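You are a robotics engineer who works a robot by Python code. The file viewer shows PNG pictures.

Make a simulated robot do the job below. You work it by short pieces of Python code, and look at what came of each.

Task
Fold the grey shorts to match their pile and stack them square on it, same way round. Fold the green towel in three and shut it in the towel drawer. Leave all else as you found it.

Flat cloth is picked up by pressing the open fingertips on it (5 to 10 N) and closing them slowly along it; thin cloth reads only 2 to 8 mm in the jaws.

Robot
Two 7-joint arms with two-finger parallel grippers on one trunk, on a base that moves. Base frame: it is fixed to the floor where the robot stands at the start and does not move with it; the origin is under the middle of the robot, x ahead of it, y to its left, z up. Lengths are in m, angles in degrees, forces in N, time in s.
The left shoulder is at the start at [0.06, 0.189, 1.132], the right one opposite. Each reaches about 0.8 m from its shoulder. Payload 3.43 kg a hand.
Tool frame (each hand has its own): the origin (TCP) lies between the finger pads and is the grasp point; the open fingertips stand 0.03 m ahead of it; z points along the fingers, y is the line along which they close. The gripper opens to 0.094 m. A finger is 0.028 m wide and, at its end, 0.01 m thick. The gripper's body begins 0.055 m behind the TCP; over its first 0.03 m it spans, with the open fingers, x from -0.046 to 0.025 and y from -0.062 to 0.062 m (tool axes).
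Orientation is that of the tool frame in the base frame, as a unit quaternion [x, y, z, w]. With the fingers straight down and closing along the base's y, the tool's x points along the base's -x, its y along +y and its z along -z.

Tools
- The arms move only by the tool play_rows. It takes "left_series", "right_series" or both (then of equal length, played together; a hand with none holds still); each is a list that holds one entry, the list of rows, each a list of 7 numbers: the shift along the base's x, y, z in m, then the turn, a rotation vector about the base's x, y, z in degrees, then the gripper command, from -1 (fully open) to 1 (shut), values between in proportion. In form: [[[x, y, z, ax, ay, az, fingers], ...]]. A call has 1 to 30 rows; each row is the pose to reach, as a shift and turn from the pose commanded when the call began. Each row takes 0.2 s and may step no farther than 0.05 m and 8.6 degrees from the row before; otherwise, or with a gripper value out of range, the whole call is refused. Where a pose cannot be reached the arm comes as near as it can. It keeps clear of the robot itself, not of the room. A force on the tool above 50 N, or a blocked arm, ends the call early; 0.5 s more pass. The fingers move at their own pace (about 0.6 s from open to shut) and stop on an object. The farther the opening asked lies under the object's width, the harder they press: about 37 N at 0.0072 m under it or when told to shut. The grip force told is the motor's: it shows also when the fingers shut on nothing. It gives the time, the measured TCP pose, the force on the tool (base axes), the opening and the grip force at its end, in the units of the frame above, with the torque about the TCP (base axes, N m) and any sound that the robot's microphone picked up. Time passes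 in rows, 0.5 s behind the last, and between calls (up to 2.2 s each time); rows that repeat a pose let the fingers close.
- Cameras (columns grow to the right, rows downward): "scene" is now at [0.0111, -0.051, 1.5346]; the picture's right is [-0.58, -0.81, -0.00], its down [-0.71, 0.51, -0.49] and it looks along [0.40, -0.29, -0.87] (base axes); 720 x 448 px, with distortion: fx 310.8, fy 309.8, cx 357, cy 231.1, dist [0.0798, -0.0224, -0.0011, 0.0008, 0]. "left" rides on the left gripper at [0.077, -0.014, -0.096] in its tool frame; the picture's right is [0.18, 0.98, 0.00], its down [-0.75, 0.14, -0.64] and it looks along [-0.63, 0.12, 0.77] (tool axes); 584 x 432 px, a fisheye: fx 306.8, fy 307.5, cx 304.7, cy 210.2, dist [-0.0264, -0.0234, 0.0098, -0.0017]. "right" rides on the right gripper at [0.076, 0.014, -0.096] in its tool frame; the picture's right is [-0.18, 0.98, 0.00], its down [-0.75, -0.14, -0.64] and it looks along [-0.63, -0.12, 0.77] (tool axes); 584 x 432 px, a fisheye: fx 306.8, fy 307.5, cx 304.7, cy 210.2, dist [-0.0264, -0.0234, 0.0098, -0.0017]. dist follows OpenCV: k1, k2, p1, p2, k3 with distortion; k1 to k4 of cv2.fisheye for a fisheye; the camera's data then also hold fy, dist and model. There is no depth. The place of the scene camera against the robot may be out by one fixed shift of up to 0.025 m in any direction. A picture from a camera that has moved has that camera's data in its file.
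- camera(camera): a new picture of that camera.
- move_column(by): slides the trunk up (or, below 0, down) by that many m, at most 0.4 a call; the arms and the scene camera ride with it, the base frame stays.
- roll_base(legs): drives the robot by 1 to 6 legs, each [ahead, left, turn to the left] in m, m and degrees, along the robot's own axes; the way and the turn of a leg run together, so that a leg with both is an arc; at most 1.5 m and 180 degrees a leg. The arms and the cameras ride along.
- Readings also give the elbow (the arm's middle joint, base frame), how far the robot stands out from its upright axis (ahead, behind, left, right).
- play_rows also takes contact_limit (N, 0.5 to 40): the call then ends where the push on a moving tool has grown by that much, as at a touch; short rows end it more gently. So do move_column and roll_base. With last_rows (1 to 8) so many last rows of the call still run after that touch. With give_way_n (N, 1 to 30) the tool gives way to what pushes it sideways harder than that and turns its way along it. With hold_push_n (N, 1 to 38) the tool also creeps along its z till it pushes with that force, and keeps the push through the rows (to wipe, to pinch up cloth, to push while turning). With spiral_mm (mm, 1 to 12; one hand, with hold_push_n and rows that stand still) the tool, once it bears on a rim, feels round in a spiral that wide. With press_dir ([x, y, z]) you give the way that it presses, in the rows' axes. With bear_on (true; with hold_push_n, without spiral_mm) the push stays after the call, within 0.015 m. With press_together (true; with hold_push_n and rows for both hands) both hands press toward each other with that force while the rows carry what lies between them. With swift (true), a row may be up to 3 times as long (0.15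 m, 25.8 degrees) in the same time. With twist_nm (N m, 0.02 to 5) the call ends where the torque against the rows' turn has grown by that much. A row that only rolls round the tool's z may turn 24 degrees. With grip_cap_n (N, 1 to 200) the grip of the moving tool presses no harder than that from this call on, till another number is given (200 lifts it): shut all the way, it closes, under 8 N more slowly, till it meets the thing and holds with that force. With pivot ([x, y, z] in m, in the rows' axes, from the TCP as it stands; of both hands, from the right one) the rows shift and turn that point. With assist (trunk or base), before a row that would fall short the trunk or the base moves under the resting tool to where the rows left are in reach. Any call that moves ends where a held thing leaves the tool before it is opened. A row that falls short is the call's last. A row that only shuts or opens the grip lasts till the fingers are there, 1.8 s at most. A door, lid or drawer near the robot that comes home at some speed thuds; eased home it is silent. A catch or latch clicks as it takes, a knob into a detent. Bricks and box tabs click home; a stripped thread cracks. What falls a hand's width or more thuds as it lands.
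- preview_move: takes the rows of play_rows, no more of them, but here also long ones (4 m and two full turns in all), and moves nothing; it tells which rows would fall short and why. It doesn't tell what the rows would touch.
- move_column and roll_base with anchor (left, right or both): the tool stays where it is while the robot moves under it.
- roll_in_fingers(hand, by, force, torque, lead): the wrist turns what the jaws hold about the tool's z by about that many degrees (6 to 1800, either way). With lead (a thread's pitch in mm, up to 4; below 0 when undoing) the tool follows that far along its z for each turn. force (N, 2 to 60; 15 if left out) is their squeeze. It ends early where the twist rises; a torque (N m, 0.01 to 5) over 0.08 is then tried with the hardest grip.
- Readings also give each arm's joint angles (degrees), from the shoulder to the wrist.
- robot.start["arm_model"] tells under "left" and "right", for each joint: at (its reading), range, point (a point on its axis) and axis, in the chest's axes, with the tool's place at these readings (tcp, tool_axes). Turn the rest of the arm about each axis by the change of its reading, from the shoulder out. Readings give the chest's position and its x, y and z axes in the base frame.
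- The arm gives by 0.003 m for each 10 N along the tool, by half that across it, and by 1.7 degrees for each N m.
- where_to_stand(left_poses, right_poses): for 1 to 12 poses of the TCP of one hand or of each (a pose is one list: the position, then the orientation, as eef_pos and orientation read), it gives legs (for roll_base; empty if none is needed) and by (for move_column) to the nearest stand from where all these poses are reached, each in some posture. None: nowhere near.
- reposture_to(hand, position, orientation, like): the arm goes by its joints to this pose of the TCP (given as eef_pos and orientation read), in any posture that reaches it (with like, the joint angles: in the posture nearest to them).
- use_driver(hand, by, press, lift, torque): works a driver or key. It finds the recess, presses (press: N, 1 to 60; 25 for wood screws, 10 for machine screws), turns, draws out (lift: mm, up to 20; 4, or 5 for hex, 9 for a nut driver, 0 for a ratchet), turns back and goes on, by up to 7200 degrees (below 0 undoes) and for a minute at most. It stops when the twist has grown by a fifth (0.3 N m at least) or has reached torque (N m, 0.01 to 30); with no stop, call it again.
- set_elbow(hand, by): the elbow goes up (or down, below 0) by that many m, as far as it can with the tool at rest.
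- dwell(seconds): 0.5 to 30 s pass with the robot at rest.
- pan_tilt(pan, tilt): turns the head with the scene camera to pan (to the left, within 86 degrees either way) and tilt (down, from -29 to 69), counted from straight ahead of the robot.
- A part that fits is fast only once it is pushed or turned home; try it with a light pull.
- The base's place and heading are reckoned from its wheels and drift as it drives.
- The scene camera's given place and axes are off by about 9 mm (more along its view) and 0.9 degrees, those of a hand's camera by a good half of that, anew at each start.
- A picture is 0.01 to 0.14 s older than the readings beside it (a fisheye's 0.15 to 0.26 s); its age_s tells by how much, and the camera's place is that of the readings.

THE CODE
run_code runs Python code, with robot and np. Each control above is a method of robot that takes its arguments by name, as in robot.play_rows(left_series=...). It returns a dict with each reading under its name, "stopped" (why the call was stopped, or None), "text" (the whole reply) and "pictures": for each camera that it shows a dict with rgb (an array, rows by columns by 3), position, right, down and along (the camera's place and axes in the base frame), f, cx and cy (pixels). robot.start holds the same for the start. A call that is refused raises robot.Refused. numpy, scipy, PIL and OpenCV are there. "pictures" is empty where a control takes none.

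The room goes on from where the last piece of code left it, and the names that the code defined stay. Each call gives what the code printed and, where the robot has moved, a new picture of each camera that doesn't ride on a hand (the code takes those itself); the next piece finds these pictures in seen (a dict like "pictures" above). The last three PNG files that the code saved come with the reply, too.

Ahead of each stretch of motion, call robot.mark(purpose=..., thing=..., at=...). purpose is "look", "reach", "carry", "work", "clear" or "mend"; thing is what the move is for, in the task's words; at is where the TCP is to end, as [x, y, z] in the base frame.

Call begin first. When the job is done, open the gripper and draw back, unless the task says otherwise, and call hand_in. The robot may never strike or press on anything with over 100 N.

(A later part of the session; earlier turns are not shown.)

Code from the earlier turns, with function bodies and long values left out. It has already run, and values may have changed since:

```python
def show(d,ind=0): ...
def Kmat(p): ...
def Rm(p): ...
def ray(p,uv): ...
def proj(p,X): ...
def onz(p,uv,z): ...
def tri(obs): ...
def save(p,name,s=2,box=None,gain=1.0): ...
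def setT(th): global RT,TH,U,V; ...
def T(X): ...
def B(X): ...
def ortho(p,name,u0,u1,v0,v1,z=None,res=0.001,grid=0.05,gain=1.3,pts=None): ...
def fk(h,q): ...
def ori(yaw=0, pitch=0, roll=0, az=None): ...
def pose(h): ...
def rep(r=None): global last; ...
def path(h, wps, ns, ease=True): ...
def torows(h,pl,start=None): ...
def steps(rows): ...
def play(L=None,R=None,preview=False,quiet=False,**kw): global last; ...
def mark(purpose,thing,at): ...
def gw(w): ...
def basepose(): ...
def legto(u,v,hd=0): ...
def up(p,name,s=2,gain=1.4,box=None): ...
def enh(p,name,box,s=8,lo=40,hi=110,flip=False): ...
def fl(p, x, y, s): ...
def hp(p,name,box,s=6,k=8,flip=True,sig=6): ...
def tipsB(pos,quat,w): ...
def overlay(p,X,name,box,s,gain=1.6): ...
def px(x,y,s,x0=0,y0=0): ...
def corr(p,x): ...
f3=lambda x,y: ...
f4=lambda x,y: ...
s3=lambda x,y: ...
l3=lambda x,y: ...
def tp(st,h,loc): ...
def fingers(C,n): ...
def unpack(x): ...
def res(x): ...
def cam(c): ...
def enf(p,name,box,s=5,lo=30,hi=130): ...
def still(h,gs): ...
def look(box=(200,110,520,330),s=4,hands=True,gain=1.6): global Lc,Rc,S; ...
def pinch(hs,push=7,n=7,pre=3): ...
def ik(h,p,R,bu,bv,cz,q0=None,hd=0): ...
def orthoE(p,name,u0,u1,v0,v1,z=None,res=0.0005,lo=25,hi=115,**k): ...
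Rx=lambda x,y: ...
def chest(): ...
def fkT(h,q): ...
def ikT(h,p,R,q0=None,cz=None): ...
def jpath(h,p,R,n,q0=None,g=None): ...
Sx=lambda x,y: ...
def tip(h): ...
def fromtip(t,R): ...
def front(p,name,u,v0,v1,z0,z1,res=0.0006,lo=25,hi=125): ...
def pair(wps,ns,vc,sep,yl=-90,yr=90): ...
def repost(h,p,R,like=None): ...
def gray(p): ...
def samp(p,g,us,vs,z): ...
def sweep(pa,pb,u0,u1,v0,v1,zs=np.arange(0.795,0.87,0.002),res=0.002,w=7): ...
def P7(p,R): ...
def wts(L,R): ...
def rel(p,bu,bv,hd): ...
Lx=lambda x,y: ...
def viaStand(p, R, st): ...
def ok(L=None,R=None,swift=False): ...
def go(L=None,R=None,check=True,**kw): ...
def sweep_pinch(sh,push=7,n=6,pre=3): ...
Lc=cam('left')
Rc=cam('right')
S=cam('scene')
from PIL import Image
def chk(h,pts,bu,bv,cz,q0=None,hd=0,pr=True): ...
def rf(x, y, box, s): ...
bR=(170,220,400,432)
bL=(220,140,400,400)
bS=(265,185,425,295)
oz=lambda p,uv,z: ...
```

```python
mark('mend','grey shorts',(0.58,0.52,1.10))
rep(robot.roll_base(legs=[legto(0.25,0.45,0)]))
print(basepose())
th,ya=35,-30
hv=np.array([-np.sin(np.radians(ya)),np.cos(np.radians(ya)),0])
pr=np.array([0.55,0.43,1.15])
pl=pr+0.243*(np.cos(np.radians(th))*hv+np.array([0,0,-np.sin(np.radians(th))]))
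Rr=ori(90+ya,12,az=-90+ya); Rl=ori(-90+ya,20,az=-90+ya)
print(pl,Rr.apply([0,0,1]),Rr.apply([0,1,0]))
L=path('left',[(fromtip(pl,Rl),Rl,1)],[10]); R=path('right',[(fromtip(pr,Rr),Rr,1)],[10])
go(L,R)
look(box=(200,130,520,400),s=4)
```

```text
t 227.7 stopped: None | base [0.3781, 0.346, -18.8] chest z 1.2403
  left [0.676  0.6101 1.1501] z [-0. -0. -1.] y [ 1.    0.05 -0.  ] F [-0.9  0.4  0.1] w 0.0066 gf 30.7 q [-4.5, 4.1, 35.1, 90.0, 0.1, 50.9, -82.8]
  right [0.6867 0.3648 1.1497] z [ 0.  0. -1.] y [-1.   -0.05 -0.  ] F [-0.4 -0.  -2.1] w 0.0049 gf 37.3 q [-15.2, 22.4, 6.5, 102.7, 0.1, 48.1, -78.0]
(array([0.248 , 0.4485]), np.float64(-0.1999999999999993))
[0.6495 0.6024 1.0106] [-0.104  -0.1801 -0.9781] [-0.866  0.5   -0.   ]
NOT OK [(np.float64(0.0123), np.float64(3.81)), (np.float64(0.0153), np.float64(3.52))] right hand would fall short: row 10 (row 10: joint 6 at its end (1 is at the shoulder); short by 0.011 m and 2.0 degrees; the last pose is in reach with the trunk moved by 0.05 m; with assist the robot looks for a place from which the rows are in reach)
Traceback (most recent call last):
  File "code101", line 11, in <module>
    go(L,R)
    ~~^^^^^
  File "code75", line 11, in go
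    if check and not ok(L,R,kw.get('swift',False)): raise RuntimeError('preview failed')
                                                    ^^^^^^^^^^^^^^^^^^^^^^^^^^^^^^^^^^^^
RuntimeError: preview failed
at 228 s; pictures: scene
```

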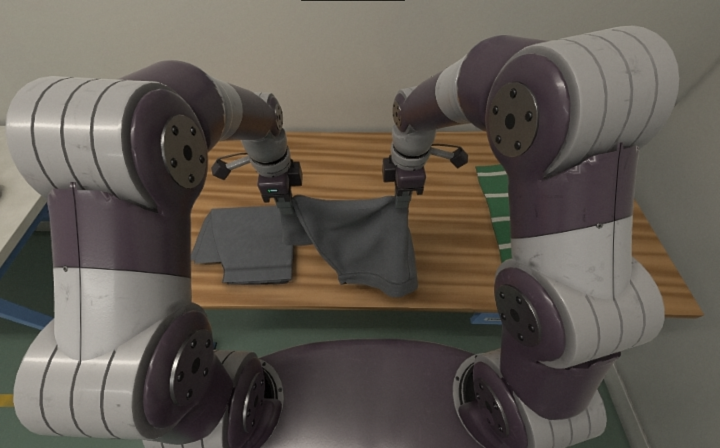

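```python
pr=np.array([0.55,0.40,1.14])
pl=pr+0.243*(np.cos(np.radians(th))*hv+np.array([0,0,-np.sin(np.radians(th))]))
Rr=ori(90+ya); Rl=ori(-90+ya,18,az=-90+ya)
L=path('left',[(fromtip(pl,Rl),Rl,1)],[10]); R=path('right',[(fromtip(pr,Rr),Rr,1)],[10])
go(L,R)
look(box=(200,130,520,400),s=4)
```

```text
t 232.7 stopped: None | base [0.3782, 0.346, -18.8] chest z 1.2403
  left [0.6528 0.5783 1.0195] z [-0.15 -0.27 -0.95] y [ 0.87 -0.5   0.  ] F [-0.8  0.5  1. ] w 0.0065 gf 30.1 q [-0.9, 18.1, 46.1, 84.8, 23.9, 42.3, -138.5]
  right [0.5498 0.4003 1.1593] z [-0. -0. -1.] y [-0.87  0.5   0.  ] F [-0.2  0.  -2.6] w 0.0049 gf 37.0 q [-29.7, 2.0, 11.0, 125.8, -0.2, 41.2, -30.1]
  >> left joints allow a turn about the tool's z of: [30.0, -310.0]
  >> right joints allow a turn about the tool's z of: [200.0, -140.0]
at 233 s; pictures: scene, s.png, l.png, r.png
```

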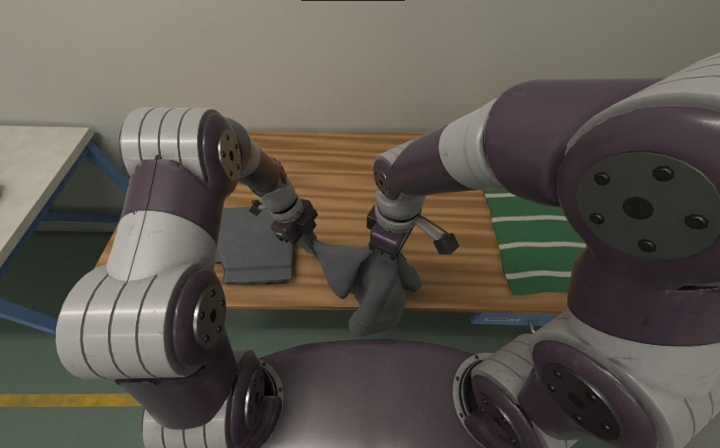

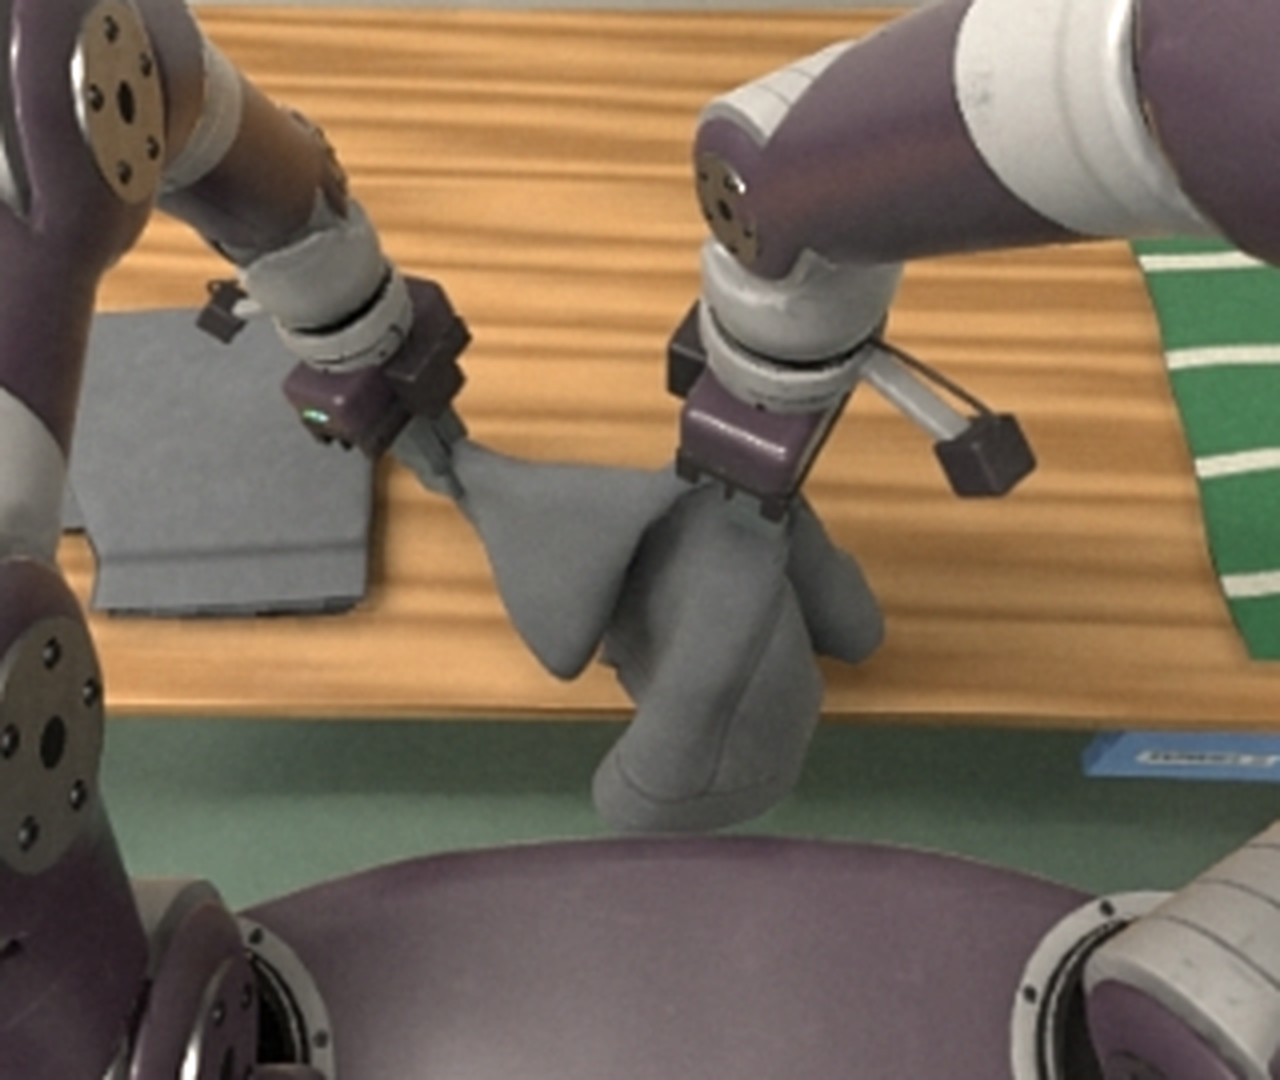

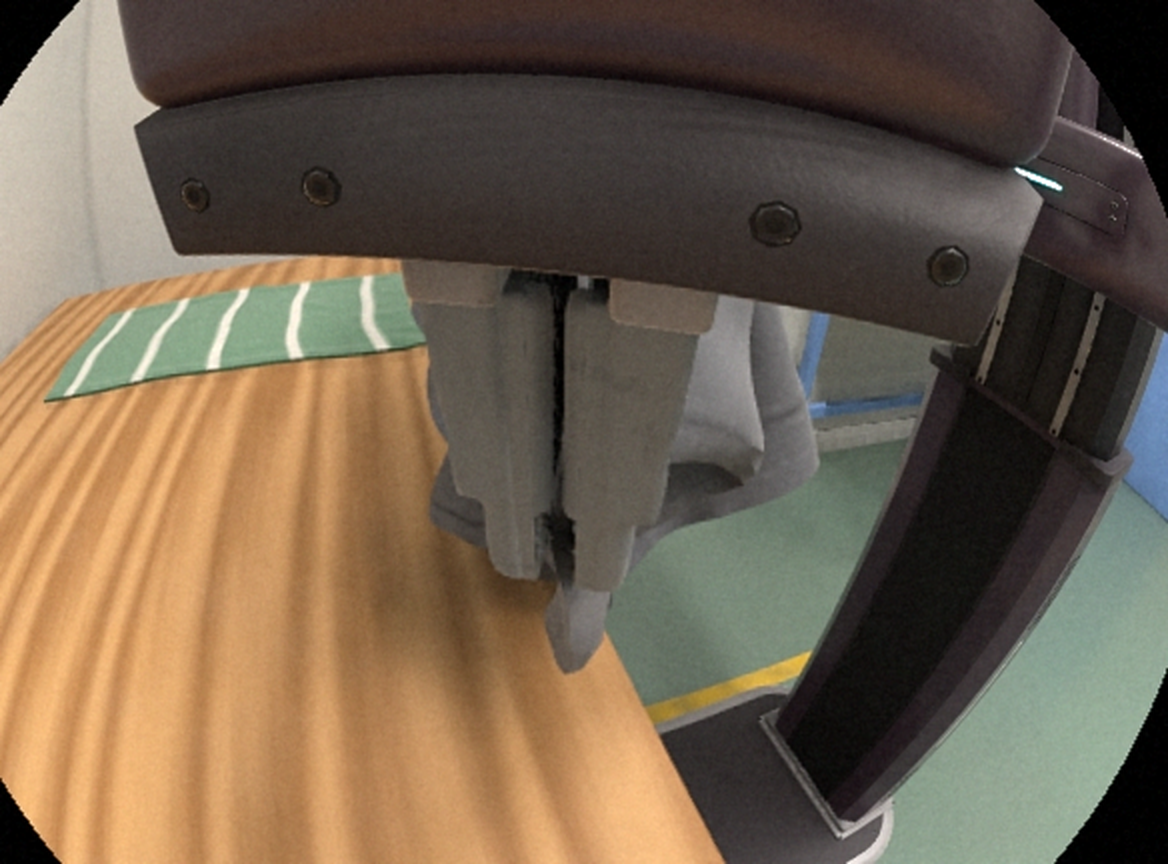

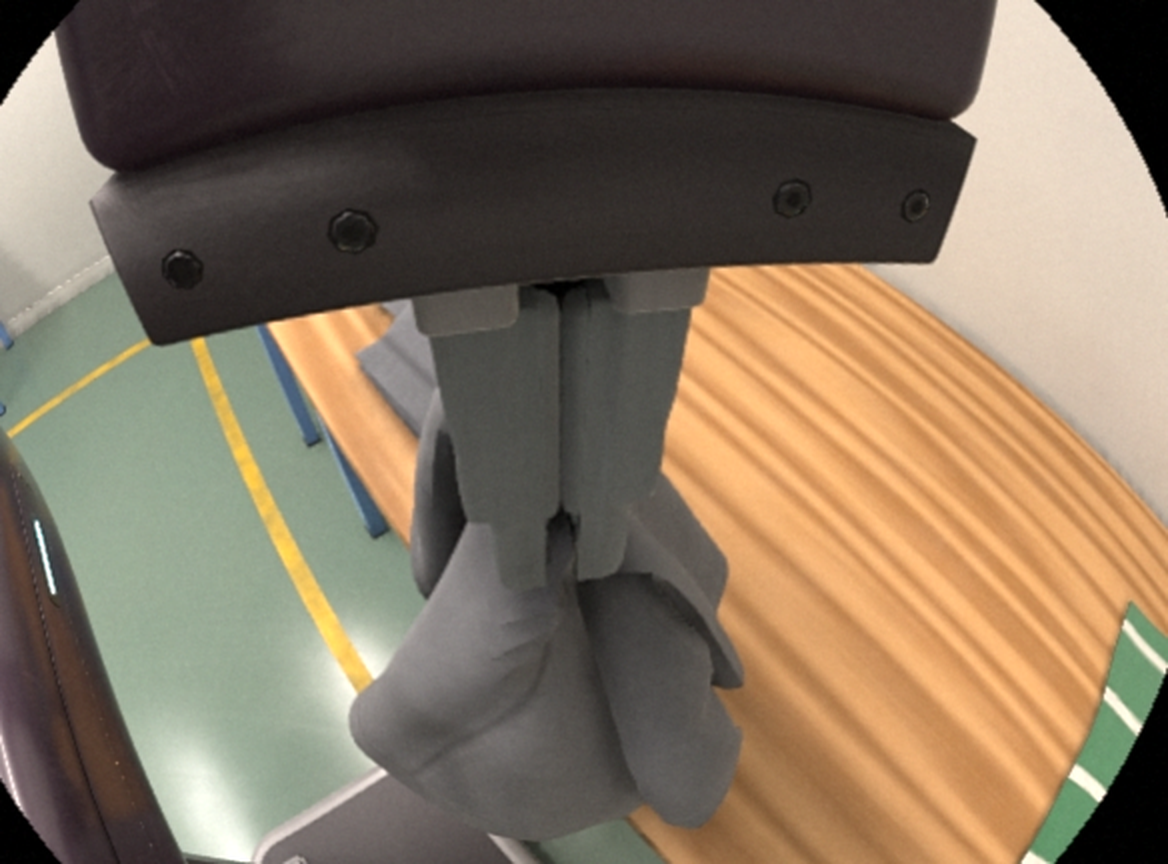

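```python
ya=-20
hv=np.array([-np.sin(np.radians(ya)),np.cos(np.radians(ya)),0])*0.247
Rr=ori(90+ya); Rl=ori(-90+ya)
W=[(0.53,0.385,1.14),(0.585,0.355,1.04),(0.68,0.305,0.945),(0.765,0.265,0.875)]
mark('mend','grey shorts',(0.80,0.38,0.875))
L=path('left',[(np.array(w)+hv,Rl,1) for w in W],[6,5,5,5]); R=path('right',[(np.array(w),Rr,1) for w in W],[6,5,5,5])
go(L,R)
look(box=(200,130,520,400),s=4)
```

```text
t 238.0 stopped: None | base [0.3782, 0.346, -18.8] chest z 1.2405
  left [0.8495 0.4962 0.8745] z [-0.  0. -1.] y [ 0.94 -0.34 -0.  ] F [-0.4  0.6  0.6] w 0.0065 gf 31.1 q [-14.7, 89.0, 2.0, 33.6, 0.0, 55.4, -95.1]
  right [0.7656 0.2651 0.8753] z [-0.  0. -1.] y [-0.94  0.34  0.  ] F [-1.2  0.1 -0.4] w 0.0049 gf 36.7 q [-0.5, 62.4, 17.9, 72.4, 0.3, 27.3, -70.0]
  >> left joints allow a turn about the tool's z of: [70.0, -260.0]
  >> right joints allow a turn about the tool's z of: [240.0, -100.0]
at 238 s; pictures: scene, s.png, l.png, r.png
```

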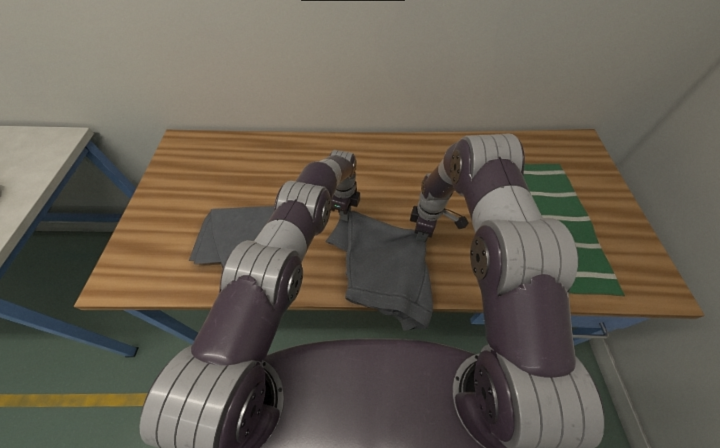

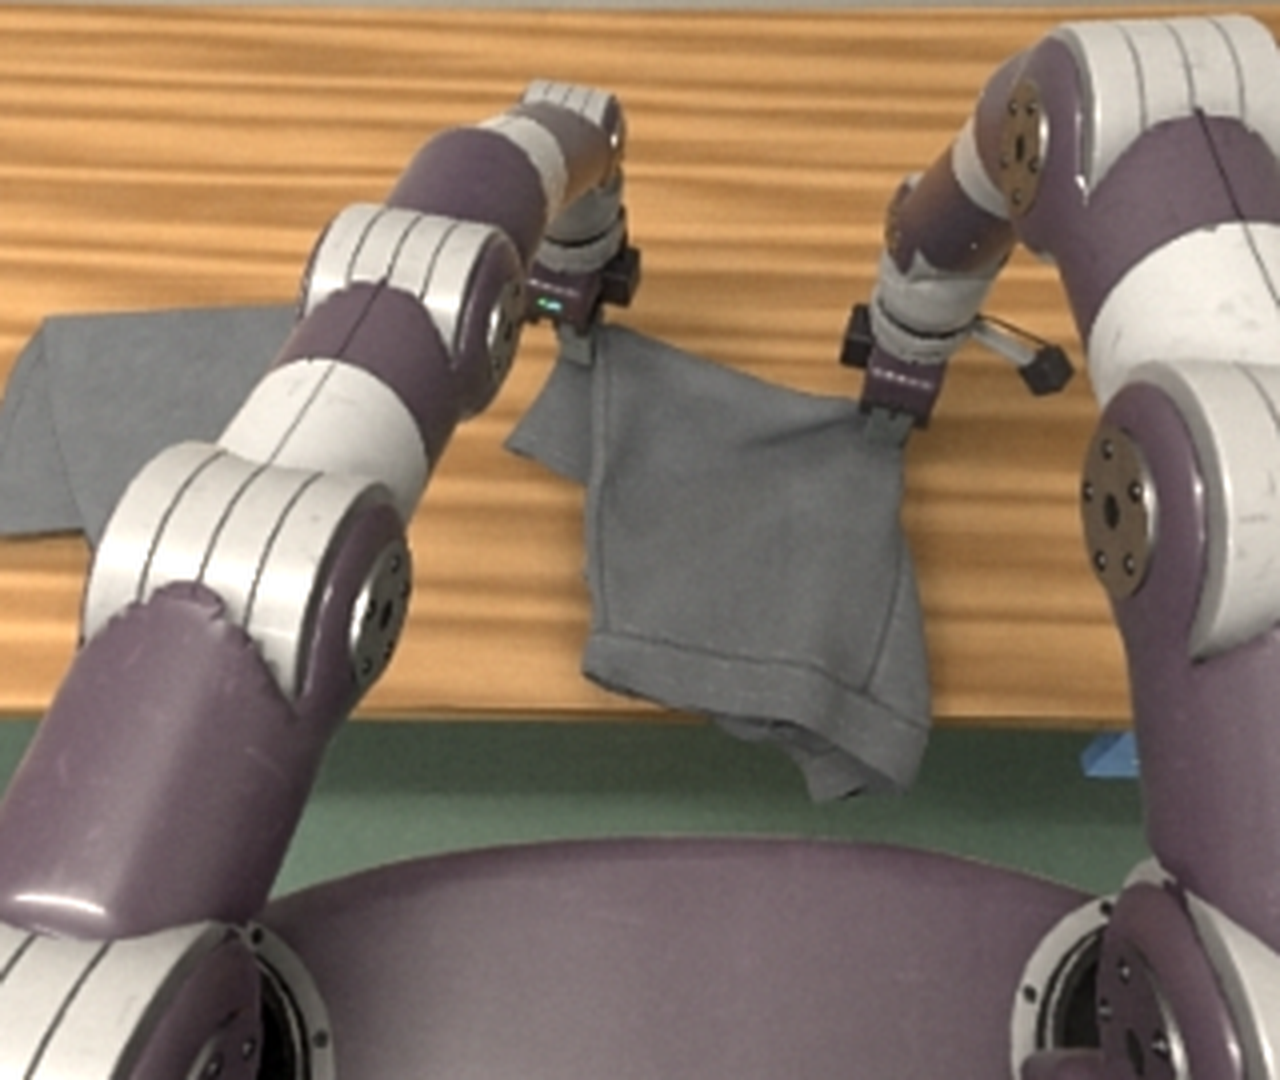

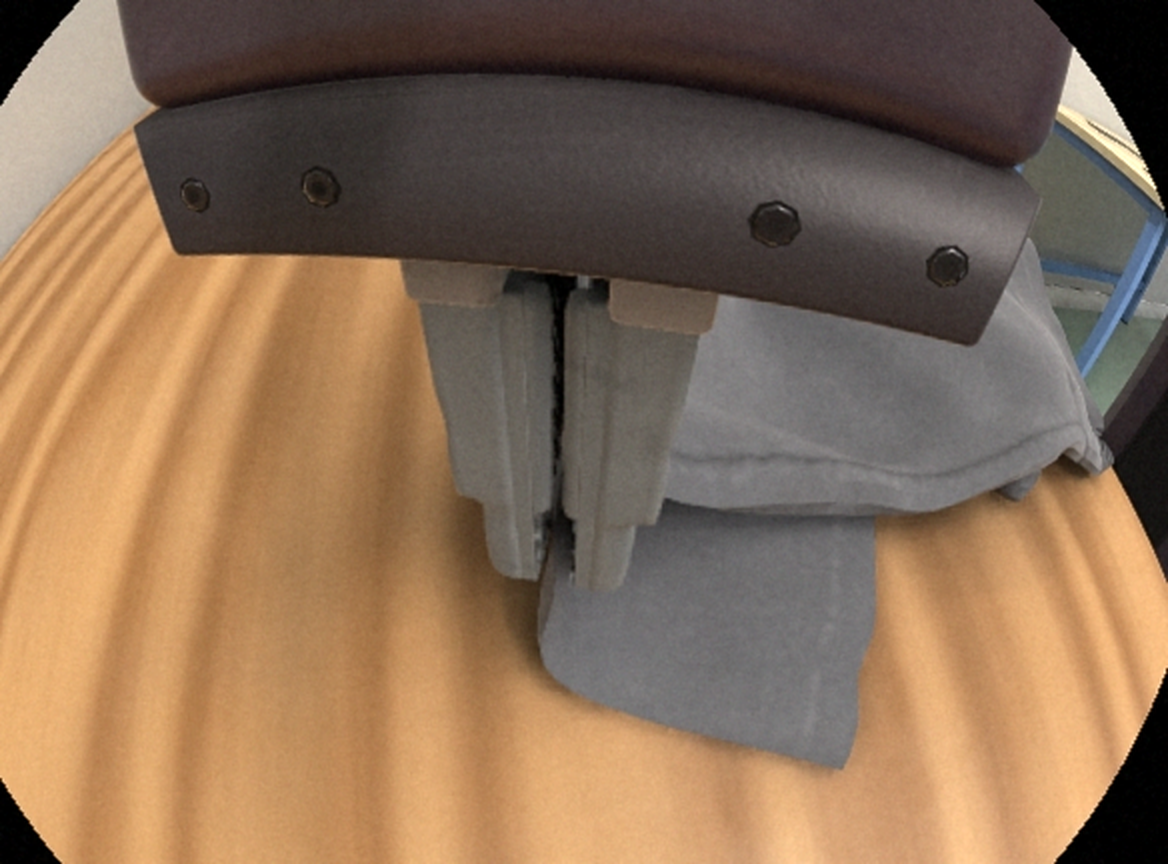

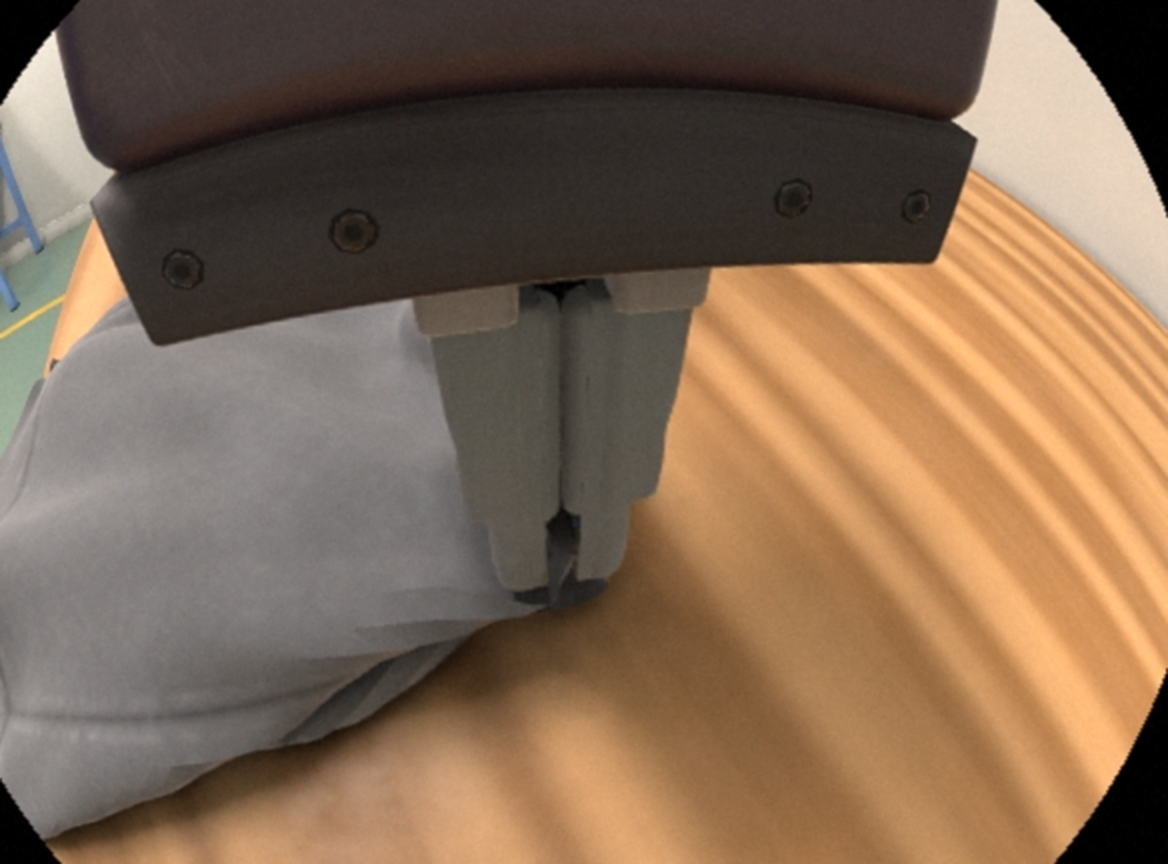

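```python
orthoE(S,'o2.png',0.44,0.90,0.18,0.64,z=0.815,res=0.0005,lo=35,hi=115)
enh(S,'s2.png',(340,275,445,340),s=12,lo=35,hi=110)
enf(Lc,'l2.png',(430,140,584,280),s=7,lo=40,hi=160)
```

```text
at 238 s; pictures: o2.png, s2.png, l2.png
```

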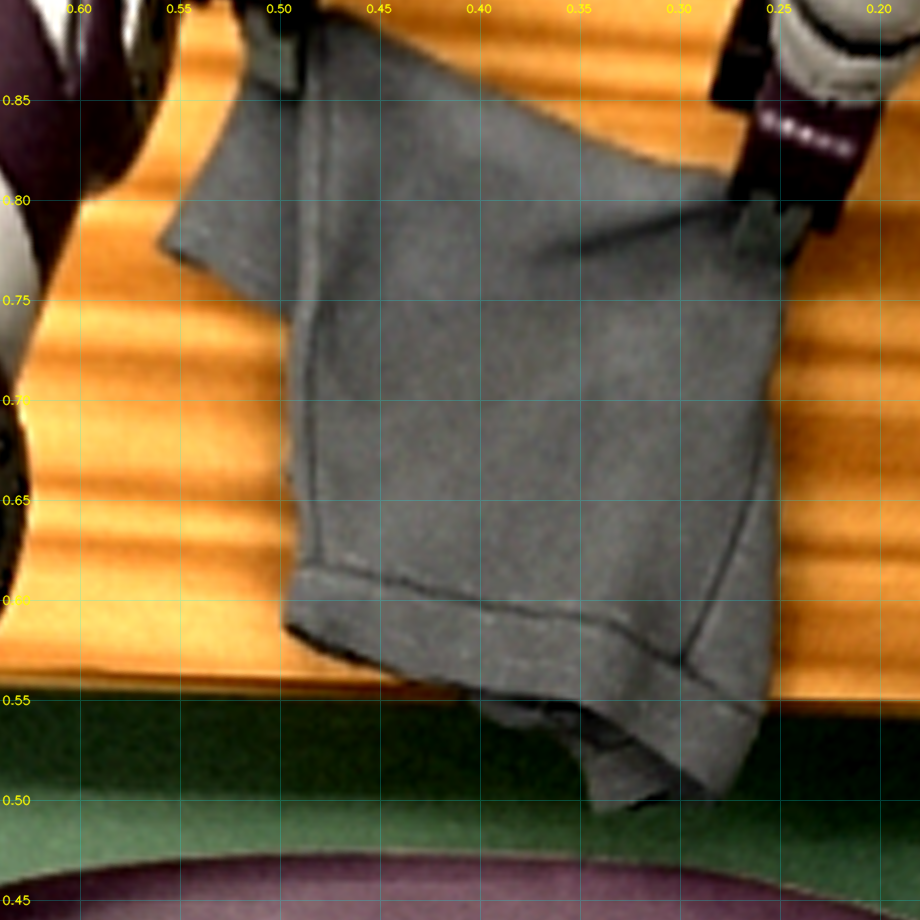

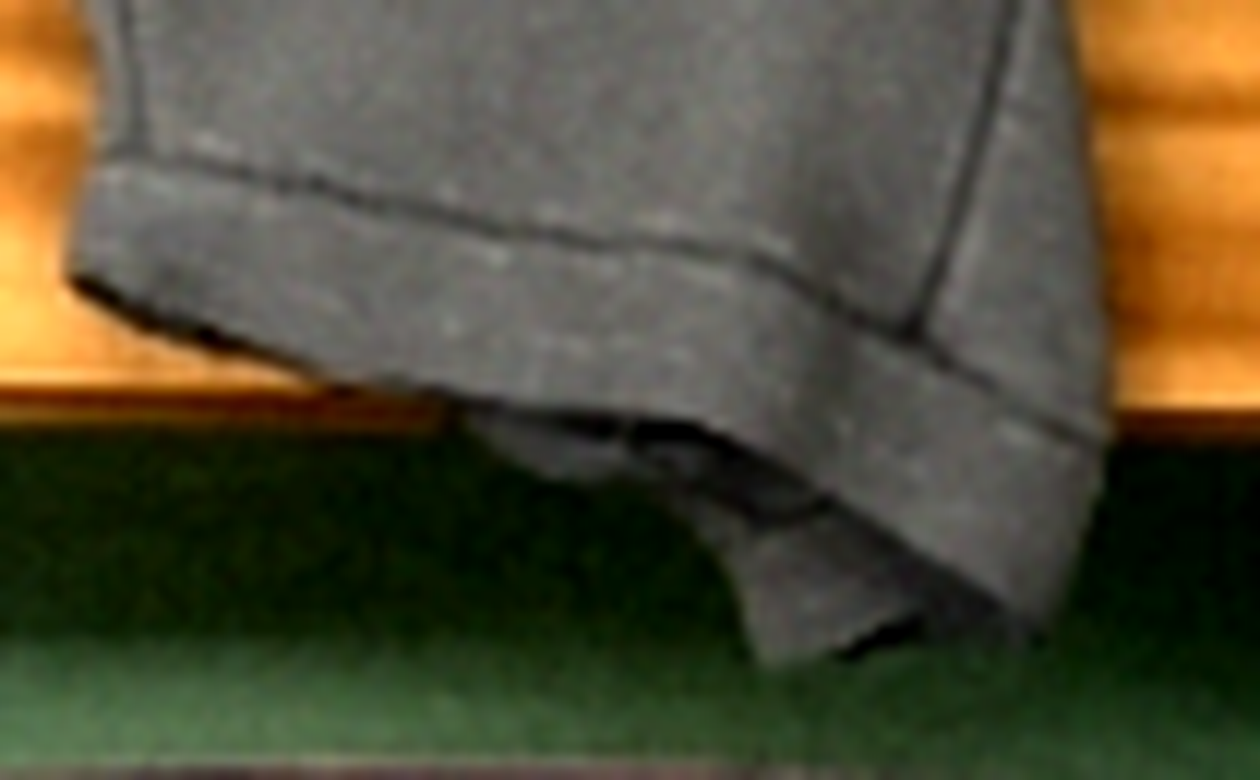

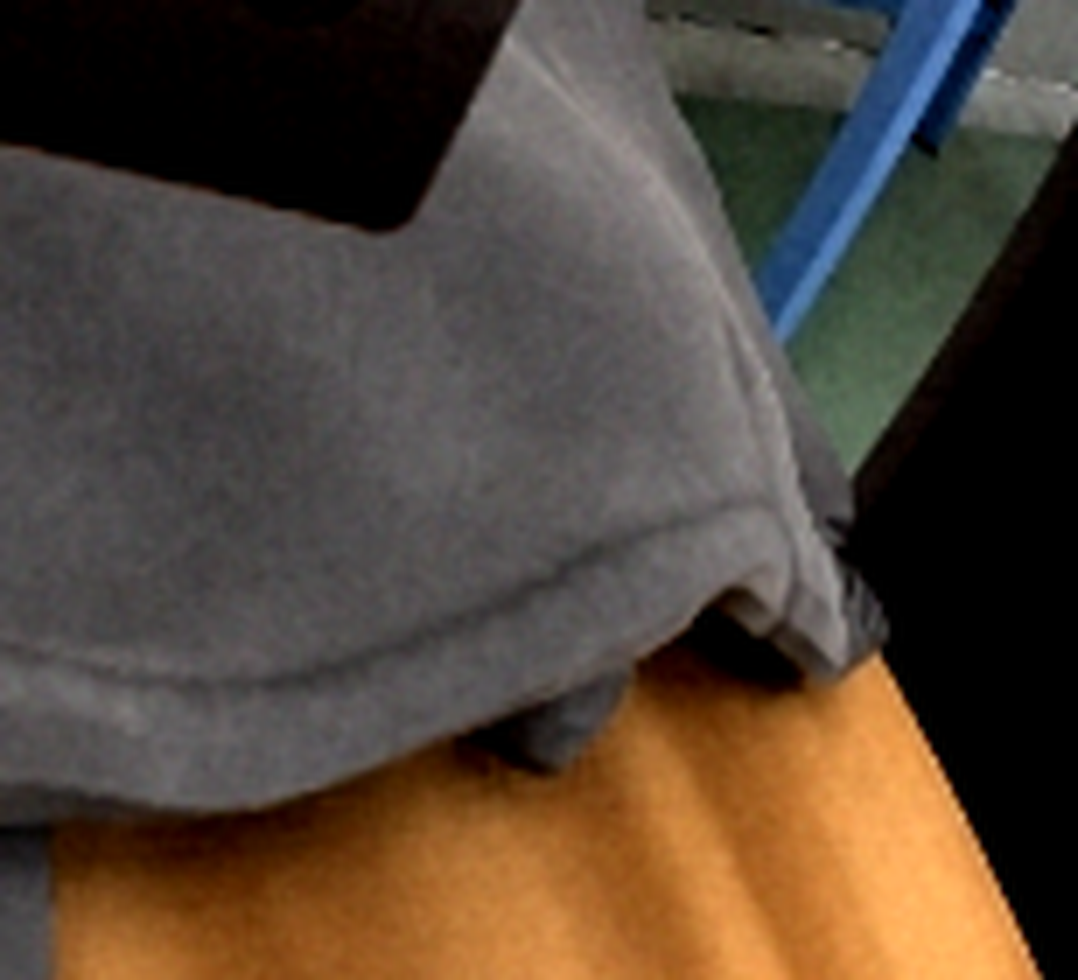

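```python
g=gw(0.05)
pl,_=pose('left'); pr,_=pose('right')
mark('clear','grey shorts',(0.80,0.38,0.98))
Rl=ori(-100,15,az=-15); Rr=ori(80,8,az=0)
L=path('left',[(pl+[0,0.004,0.004],ori(-110),g),(pl+[-0.01,0.02,0.11],Rl,g)],[3,5])
R=path('right',[(pr+[0,-0.004,0.004],ori(70),g),(pr+[0,-0.03,0.11],Rr,g)],[3,5])
go(L,R,quiet=True)
rep(robot.roll_base(legs=[legto(0.03,0.39,0)]))
print(basepose())
look(box=(260,130,500,310),s=5,hands=False)
orthoE(S,'o2.png',0.44,0.92,0.15,0.64,z=0.815,res=0.0005,lo=35,hi=115)
```

```text
t 242.3 stopped: None | base [0.1487, 0.3657, -18.8] chest z 1.243
  left [0.6156 0.455  0.9858] z [ 0.25 -0.07 -0.96] y [ 0.95 -0.17  0.26] F [-0.6  0.9  0.7] w 0.0505 gf 0.0 q [-12.7, 49.7, 22.4, 65.7, 1.4, 26.8, -88.2]
  right [0.5418 0.174  0.9862] z [ 0.14  0.   -0.99] y [-0.97  0.18 -0.14] F [-0.2 -0.5  0.2] w 0.0502 gf 0.1 q [3.6, 43.6, 16.6, 89.9, 2.0, 21.7, -85.5]
(array([0.0243, 0.394 ]), np.float64(-0.1999999999999993))
at 242 s; pictures: scene, s.png, o2.png
```

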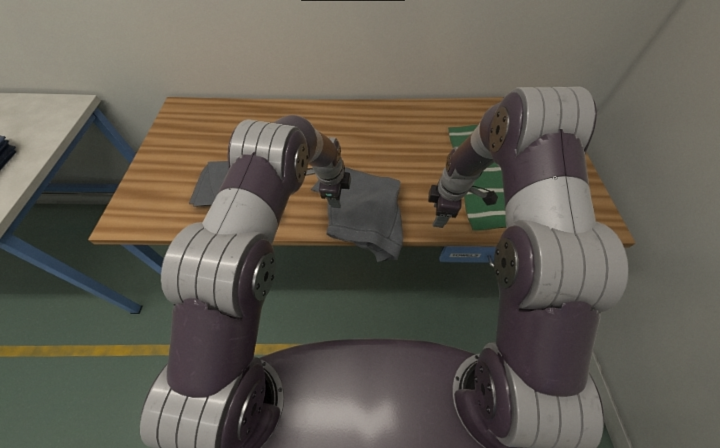

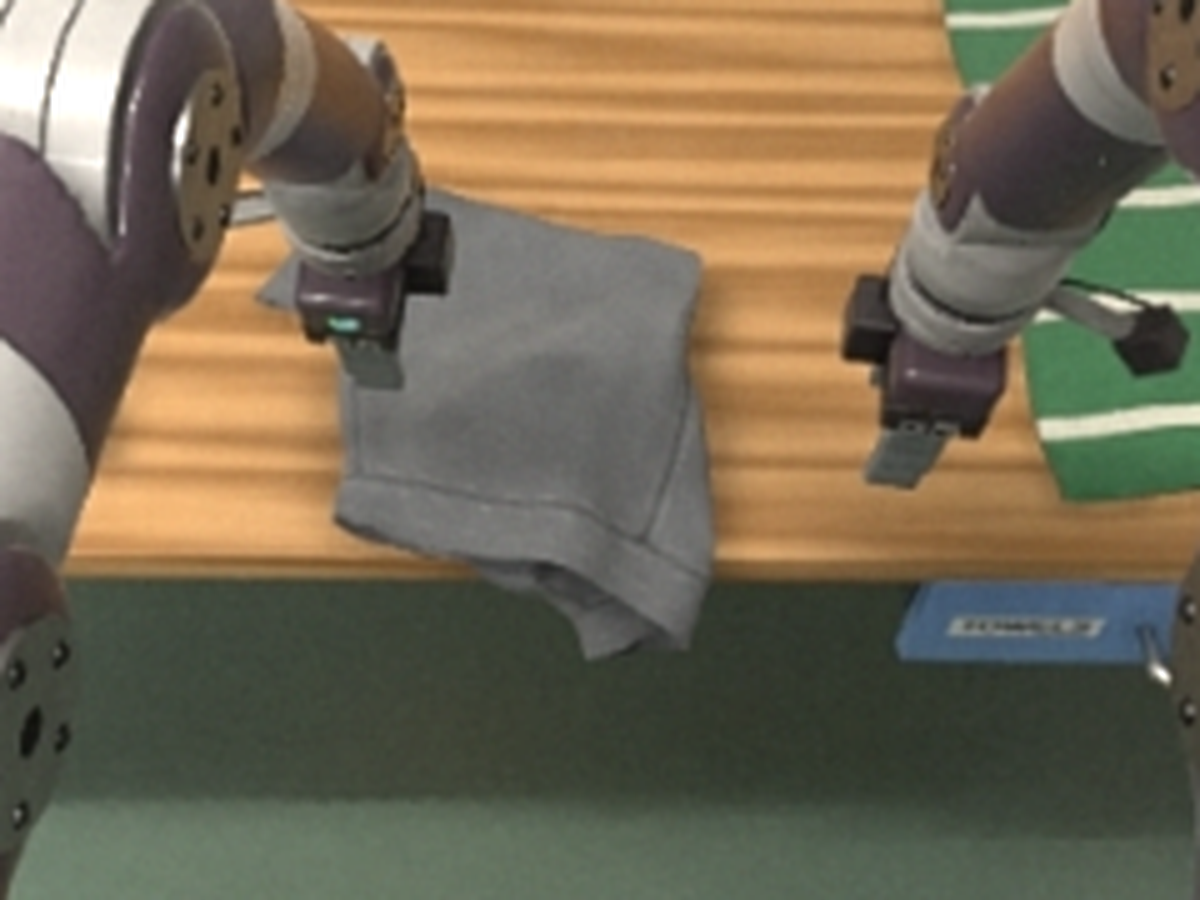

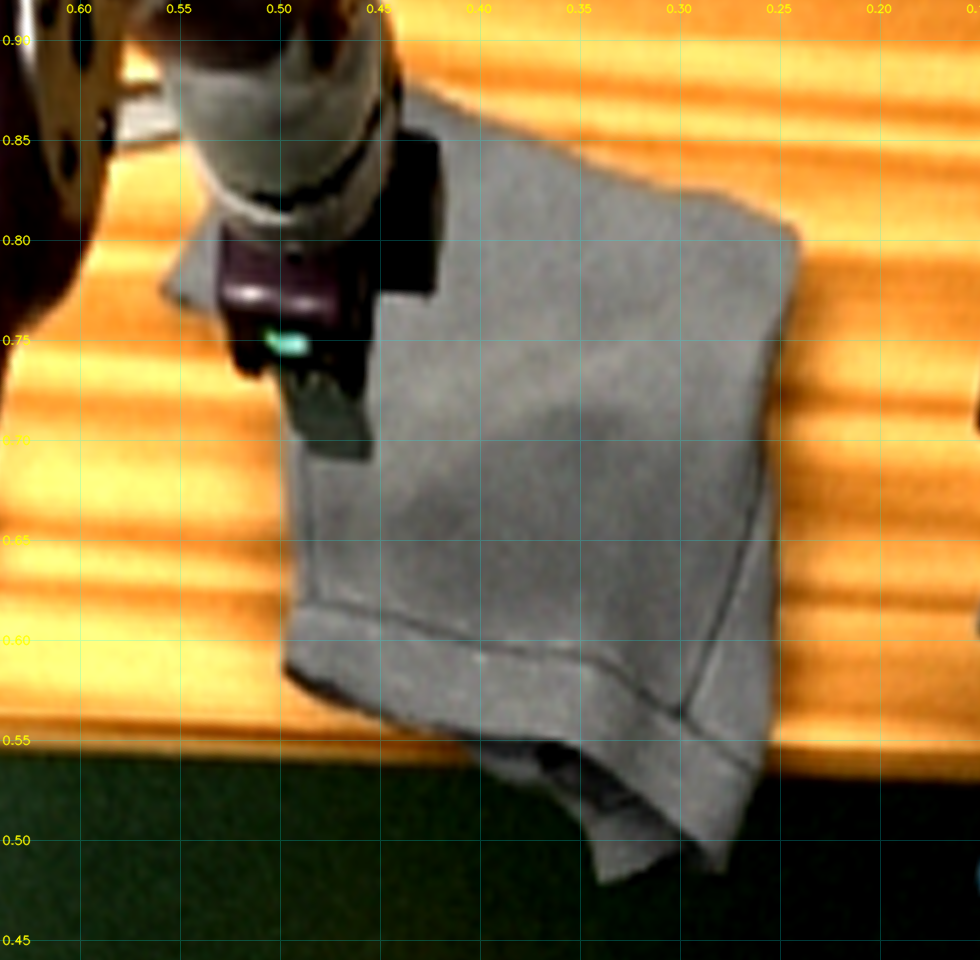

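```python
for cz in (1.243,1.13,1.08):
    for h,p,R in [('left',(0.44,0.38,0.80),ori(-100,80,az=-15)),('left',(0.50,0.345,0.775),ori(-100,85,az=-15)),('left',(0.53,0.50,0.81),ori(-90,70,az=0)),('right',(0.44,0.20,0.82),ori(90,75,az=5))]:
        q,e=ik(h,np.array(p),R,0.024,0.394,cz,q0=np.array([-12,40,40,80,0,-60,-85.]))
        print(cz,h,p,np.round(q).astype(int),round(e,3))
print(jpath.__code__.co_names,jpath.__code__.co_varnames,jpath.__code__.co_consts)
```

```text
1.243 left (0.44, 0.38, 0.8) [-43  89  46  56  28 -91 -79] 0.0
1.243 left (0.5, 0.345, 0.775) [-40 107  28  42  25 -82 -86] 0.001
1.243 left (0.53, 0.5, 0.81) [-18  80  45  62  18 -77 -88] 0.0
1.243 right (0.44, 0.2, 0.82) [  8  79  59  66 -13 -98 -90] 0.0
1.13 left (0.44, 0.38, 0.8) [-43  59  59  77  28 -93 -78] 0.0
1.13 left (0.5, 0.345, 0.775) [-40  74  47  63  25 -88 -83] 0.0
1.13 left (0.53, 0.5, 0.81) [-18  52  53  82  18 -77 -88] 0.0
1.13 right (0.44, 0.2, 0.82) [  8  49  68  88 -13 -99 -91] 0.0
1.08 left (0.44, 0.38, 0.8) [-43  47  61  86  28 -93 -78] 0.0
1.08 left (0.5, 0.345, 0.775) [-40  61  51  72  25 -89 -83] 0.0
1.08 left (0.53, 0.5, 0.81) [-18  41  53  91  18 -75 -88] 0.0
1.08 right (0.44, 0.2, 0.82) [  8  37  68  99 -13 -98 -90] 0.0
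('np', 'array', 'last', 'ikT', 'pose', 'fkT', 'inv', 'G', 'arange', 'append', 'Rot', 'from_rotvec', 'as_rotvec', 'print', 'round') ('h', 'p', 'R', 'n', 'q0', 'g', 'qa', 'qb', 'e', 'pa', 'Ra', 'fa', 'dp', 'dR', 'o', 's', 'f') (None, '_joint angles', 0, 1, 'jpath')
at 242 s; pictures: none, as the robot has not moved
```

```python
g=gw(0.06)
L=jpath('left',np.array([0.42,0.40,0.83]),ori(-100,75,az=-15),14,q0=np.array([-35,70,45,65,25,-80,-85.]),g=g)
R=jpath('right',np.array([0.43,0.17,0.85]),ori(95,70,az=8),14,q0=np.array([0,70,45,65,0,-80,-85.]),g=g)
for a,b in zip(L,R): print(np.round(a[0]+a[1].apply([0,0,0.03]),3),np.round(b[0]+b[1].apply([0,0,0.03]),3))
print(ok(L,R))
```

```text
jpath left [-42.  76.  55.  68.  26. -92. -76.] 0.0
jpath right [ 21.  68.  60.  77. -27. -92. -99.] 0.0
[0.624 0.431 0.931] [0.554 0.16  0.932]
[0.622 0.411 0.907] [0.559 0.149 0.91 ]
[0.617 0.394 0.885] [0.562 0.14  0.89 ]
[0.61  0.38  0.865] [0.563 0.133 0.872]
[0.6   0.37  0.848] [0.561 0.13  0.856]
[0.589 0.363 0.833] [0.558 0.128 0.843]
[0.576 0.359 0.821] [0.552 0.129 0.832]
[0.562 0.357 0.812] [0.544 0.133 0.824]
[0.546 0.359 0.806] [0.534 0.138 0.819]
[0.529 0.363 0.803] [0.522 0.144 0.817]
[0.51  0.368 0.803] [0.509 0.151 0.818]
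[0.491 0.376 0.806] [0.493 0.159 0.822]
[0.47  0.384 0.813] [0.476 0.167 0.829]
[0.448 0.392 0.822] [0.458 0.174 0.84 ]
True
at 242 s; pictures: scene
```

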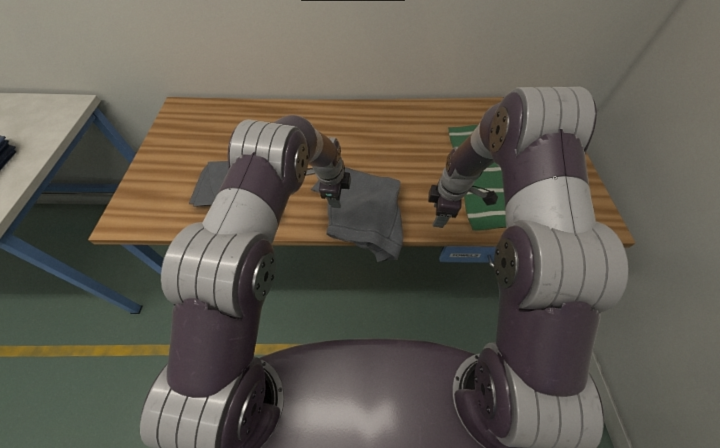

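```python
L=path('left',[((0.55,0.44,0.97),ori(-100,38,az=-17),g),((0.46,0.42,0.92),ori(-102,60,az=-18),g),((0.42,0.40,0.83),ori(-105,75,az=-18),g)],[5,5,5])
R=path('right',[((0.51,0.172,0.975),ori(86,32,az=-4),g),((0.45,0.172,0.93),ori(87,55,az=-4),g),((0.43,0.175,0.85),ori(88,70,az=-3),g)],[5,5,5])
mark('reach','grey shorts',(0.42,0.40,0.83))
go(L,R)
look(box=(280,170,460,310),s=6)
```

```text
NOT OK [(np.float64(0.0233), np.float64(4.55)), (np.float64(0.019), np.float64(4.96))] left hand would fall short: row 15 (row 15: the arm would meet the robot's body; short by 0.004 m and 1.0 degrees; another posture of the arm reaches the last pose; with assist the robot looks for a place from which the rows are in reach)
Traceback (most recent call last):
  File "code108", line 4, in <module>
    go(L,R)
    ~~^^^^^
  File "code75", line 11, in go
    if check and not ok(L,R,kw.get('swift',False)): raise RuntimeError('preview failed')
                                                    ^^^^^^^^^^^^^^^^^^^^^^^^^^^^^^^^^^^^
RuntimeError: preview failed
at 242 s; pictures: scene
```

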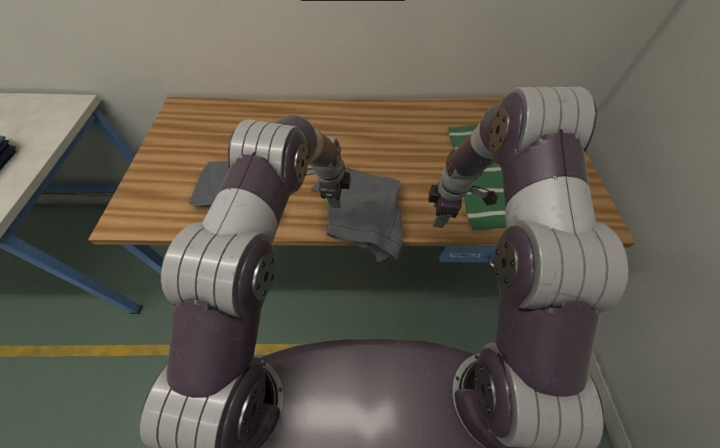

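```python
L=path('left',[((0.55,0.44,0.97),ori(-100,38,az=-17),g),((0.47,0.425,0.92),ori(-102,58,az=-18),g),((0.44,0.41,0.835),ori(-108,72,az=-22),g)],[5,5,5])
go(L,R)
look(box=(280,170,460,310),s=6)
```

```text
t 246.1 stopped: None | base [0.1488, 0.3657, -18.8] chest z 1.239
  left [0.4409 0.4102 0.8349] z [ 0.88 -0.36 -0.31] y [ 0.31 -0.05  0.95] F [-1.   0.6  0.9] w 0.0602 gf 0.0 q [-28.8, 60.3, 82.1, 46.6, 6.8, -81.1, -84.9]
  right [0.4305 0.1751 0.8497] z [ 0.94 -0.05 -0.34] y [-0.34  0.   -0.94] F [ 0.4 -0.2  0.4] w 0.061 gf 0.0 q [6.0, 67.2, 60.8, 79.7, -2.9, -97.8, -92.5]
  >> left joints allow a turn about the tool's z of: [80.0, -250.0]
  >> right joints allow a turn about the tool's z of: [260.0, -80.0]
at 246 s; pictures: scene, s.png, l.png, r.png
```

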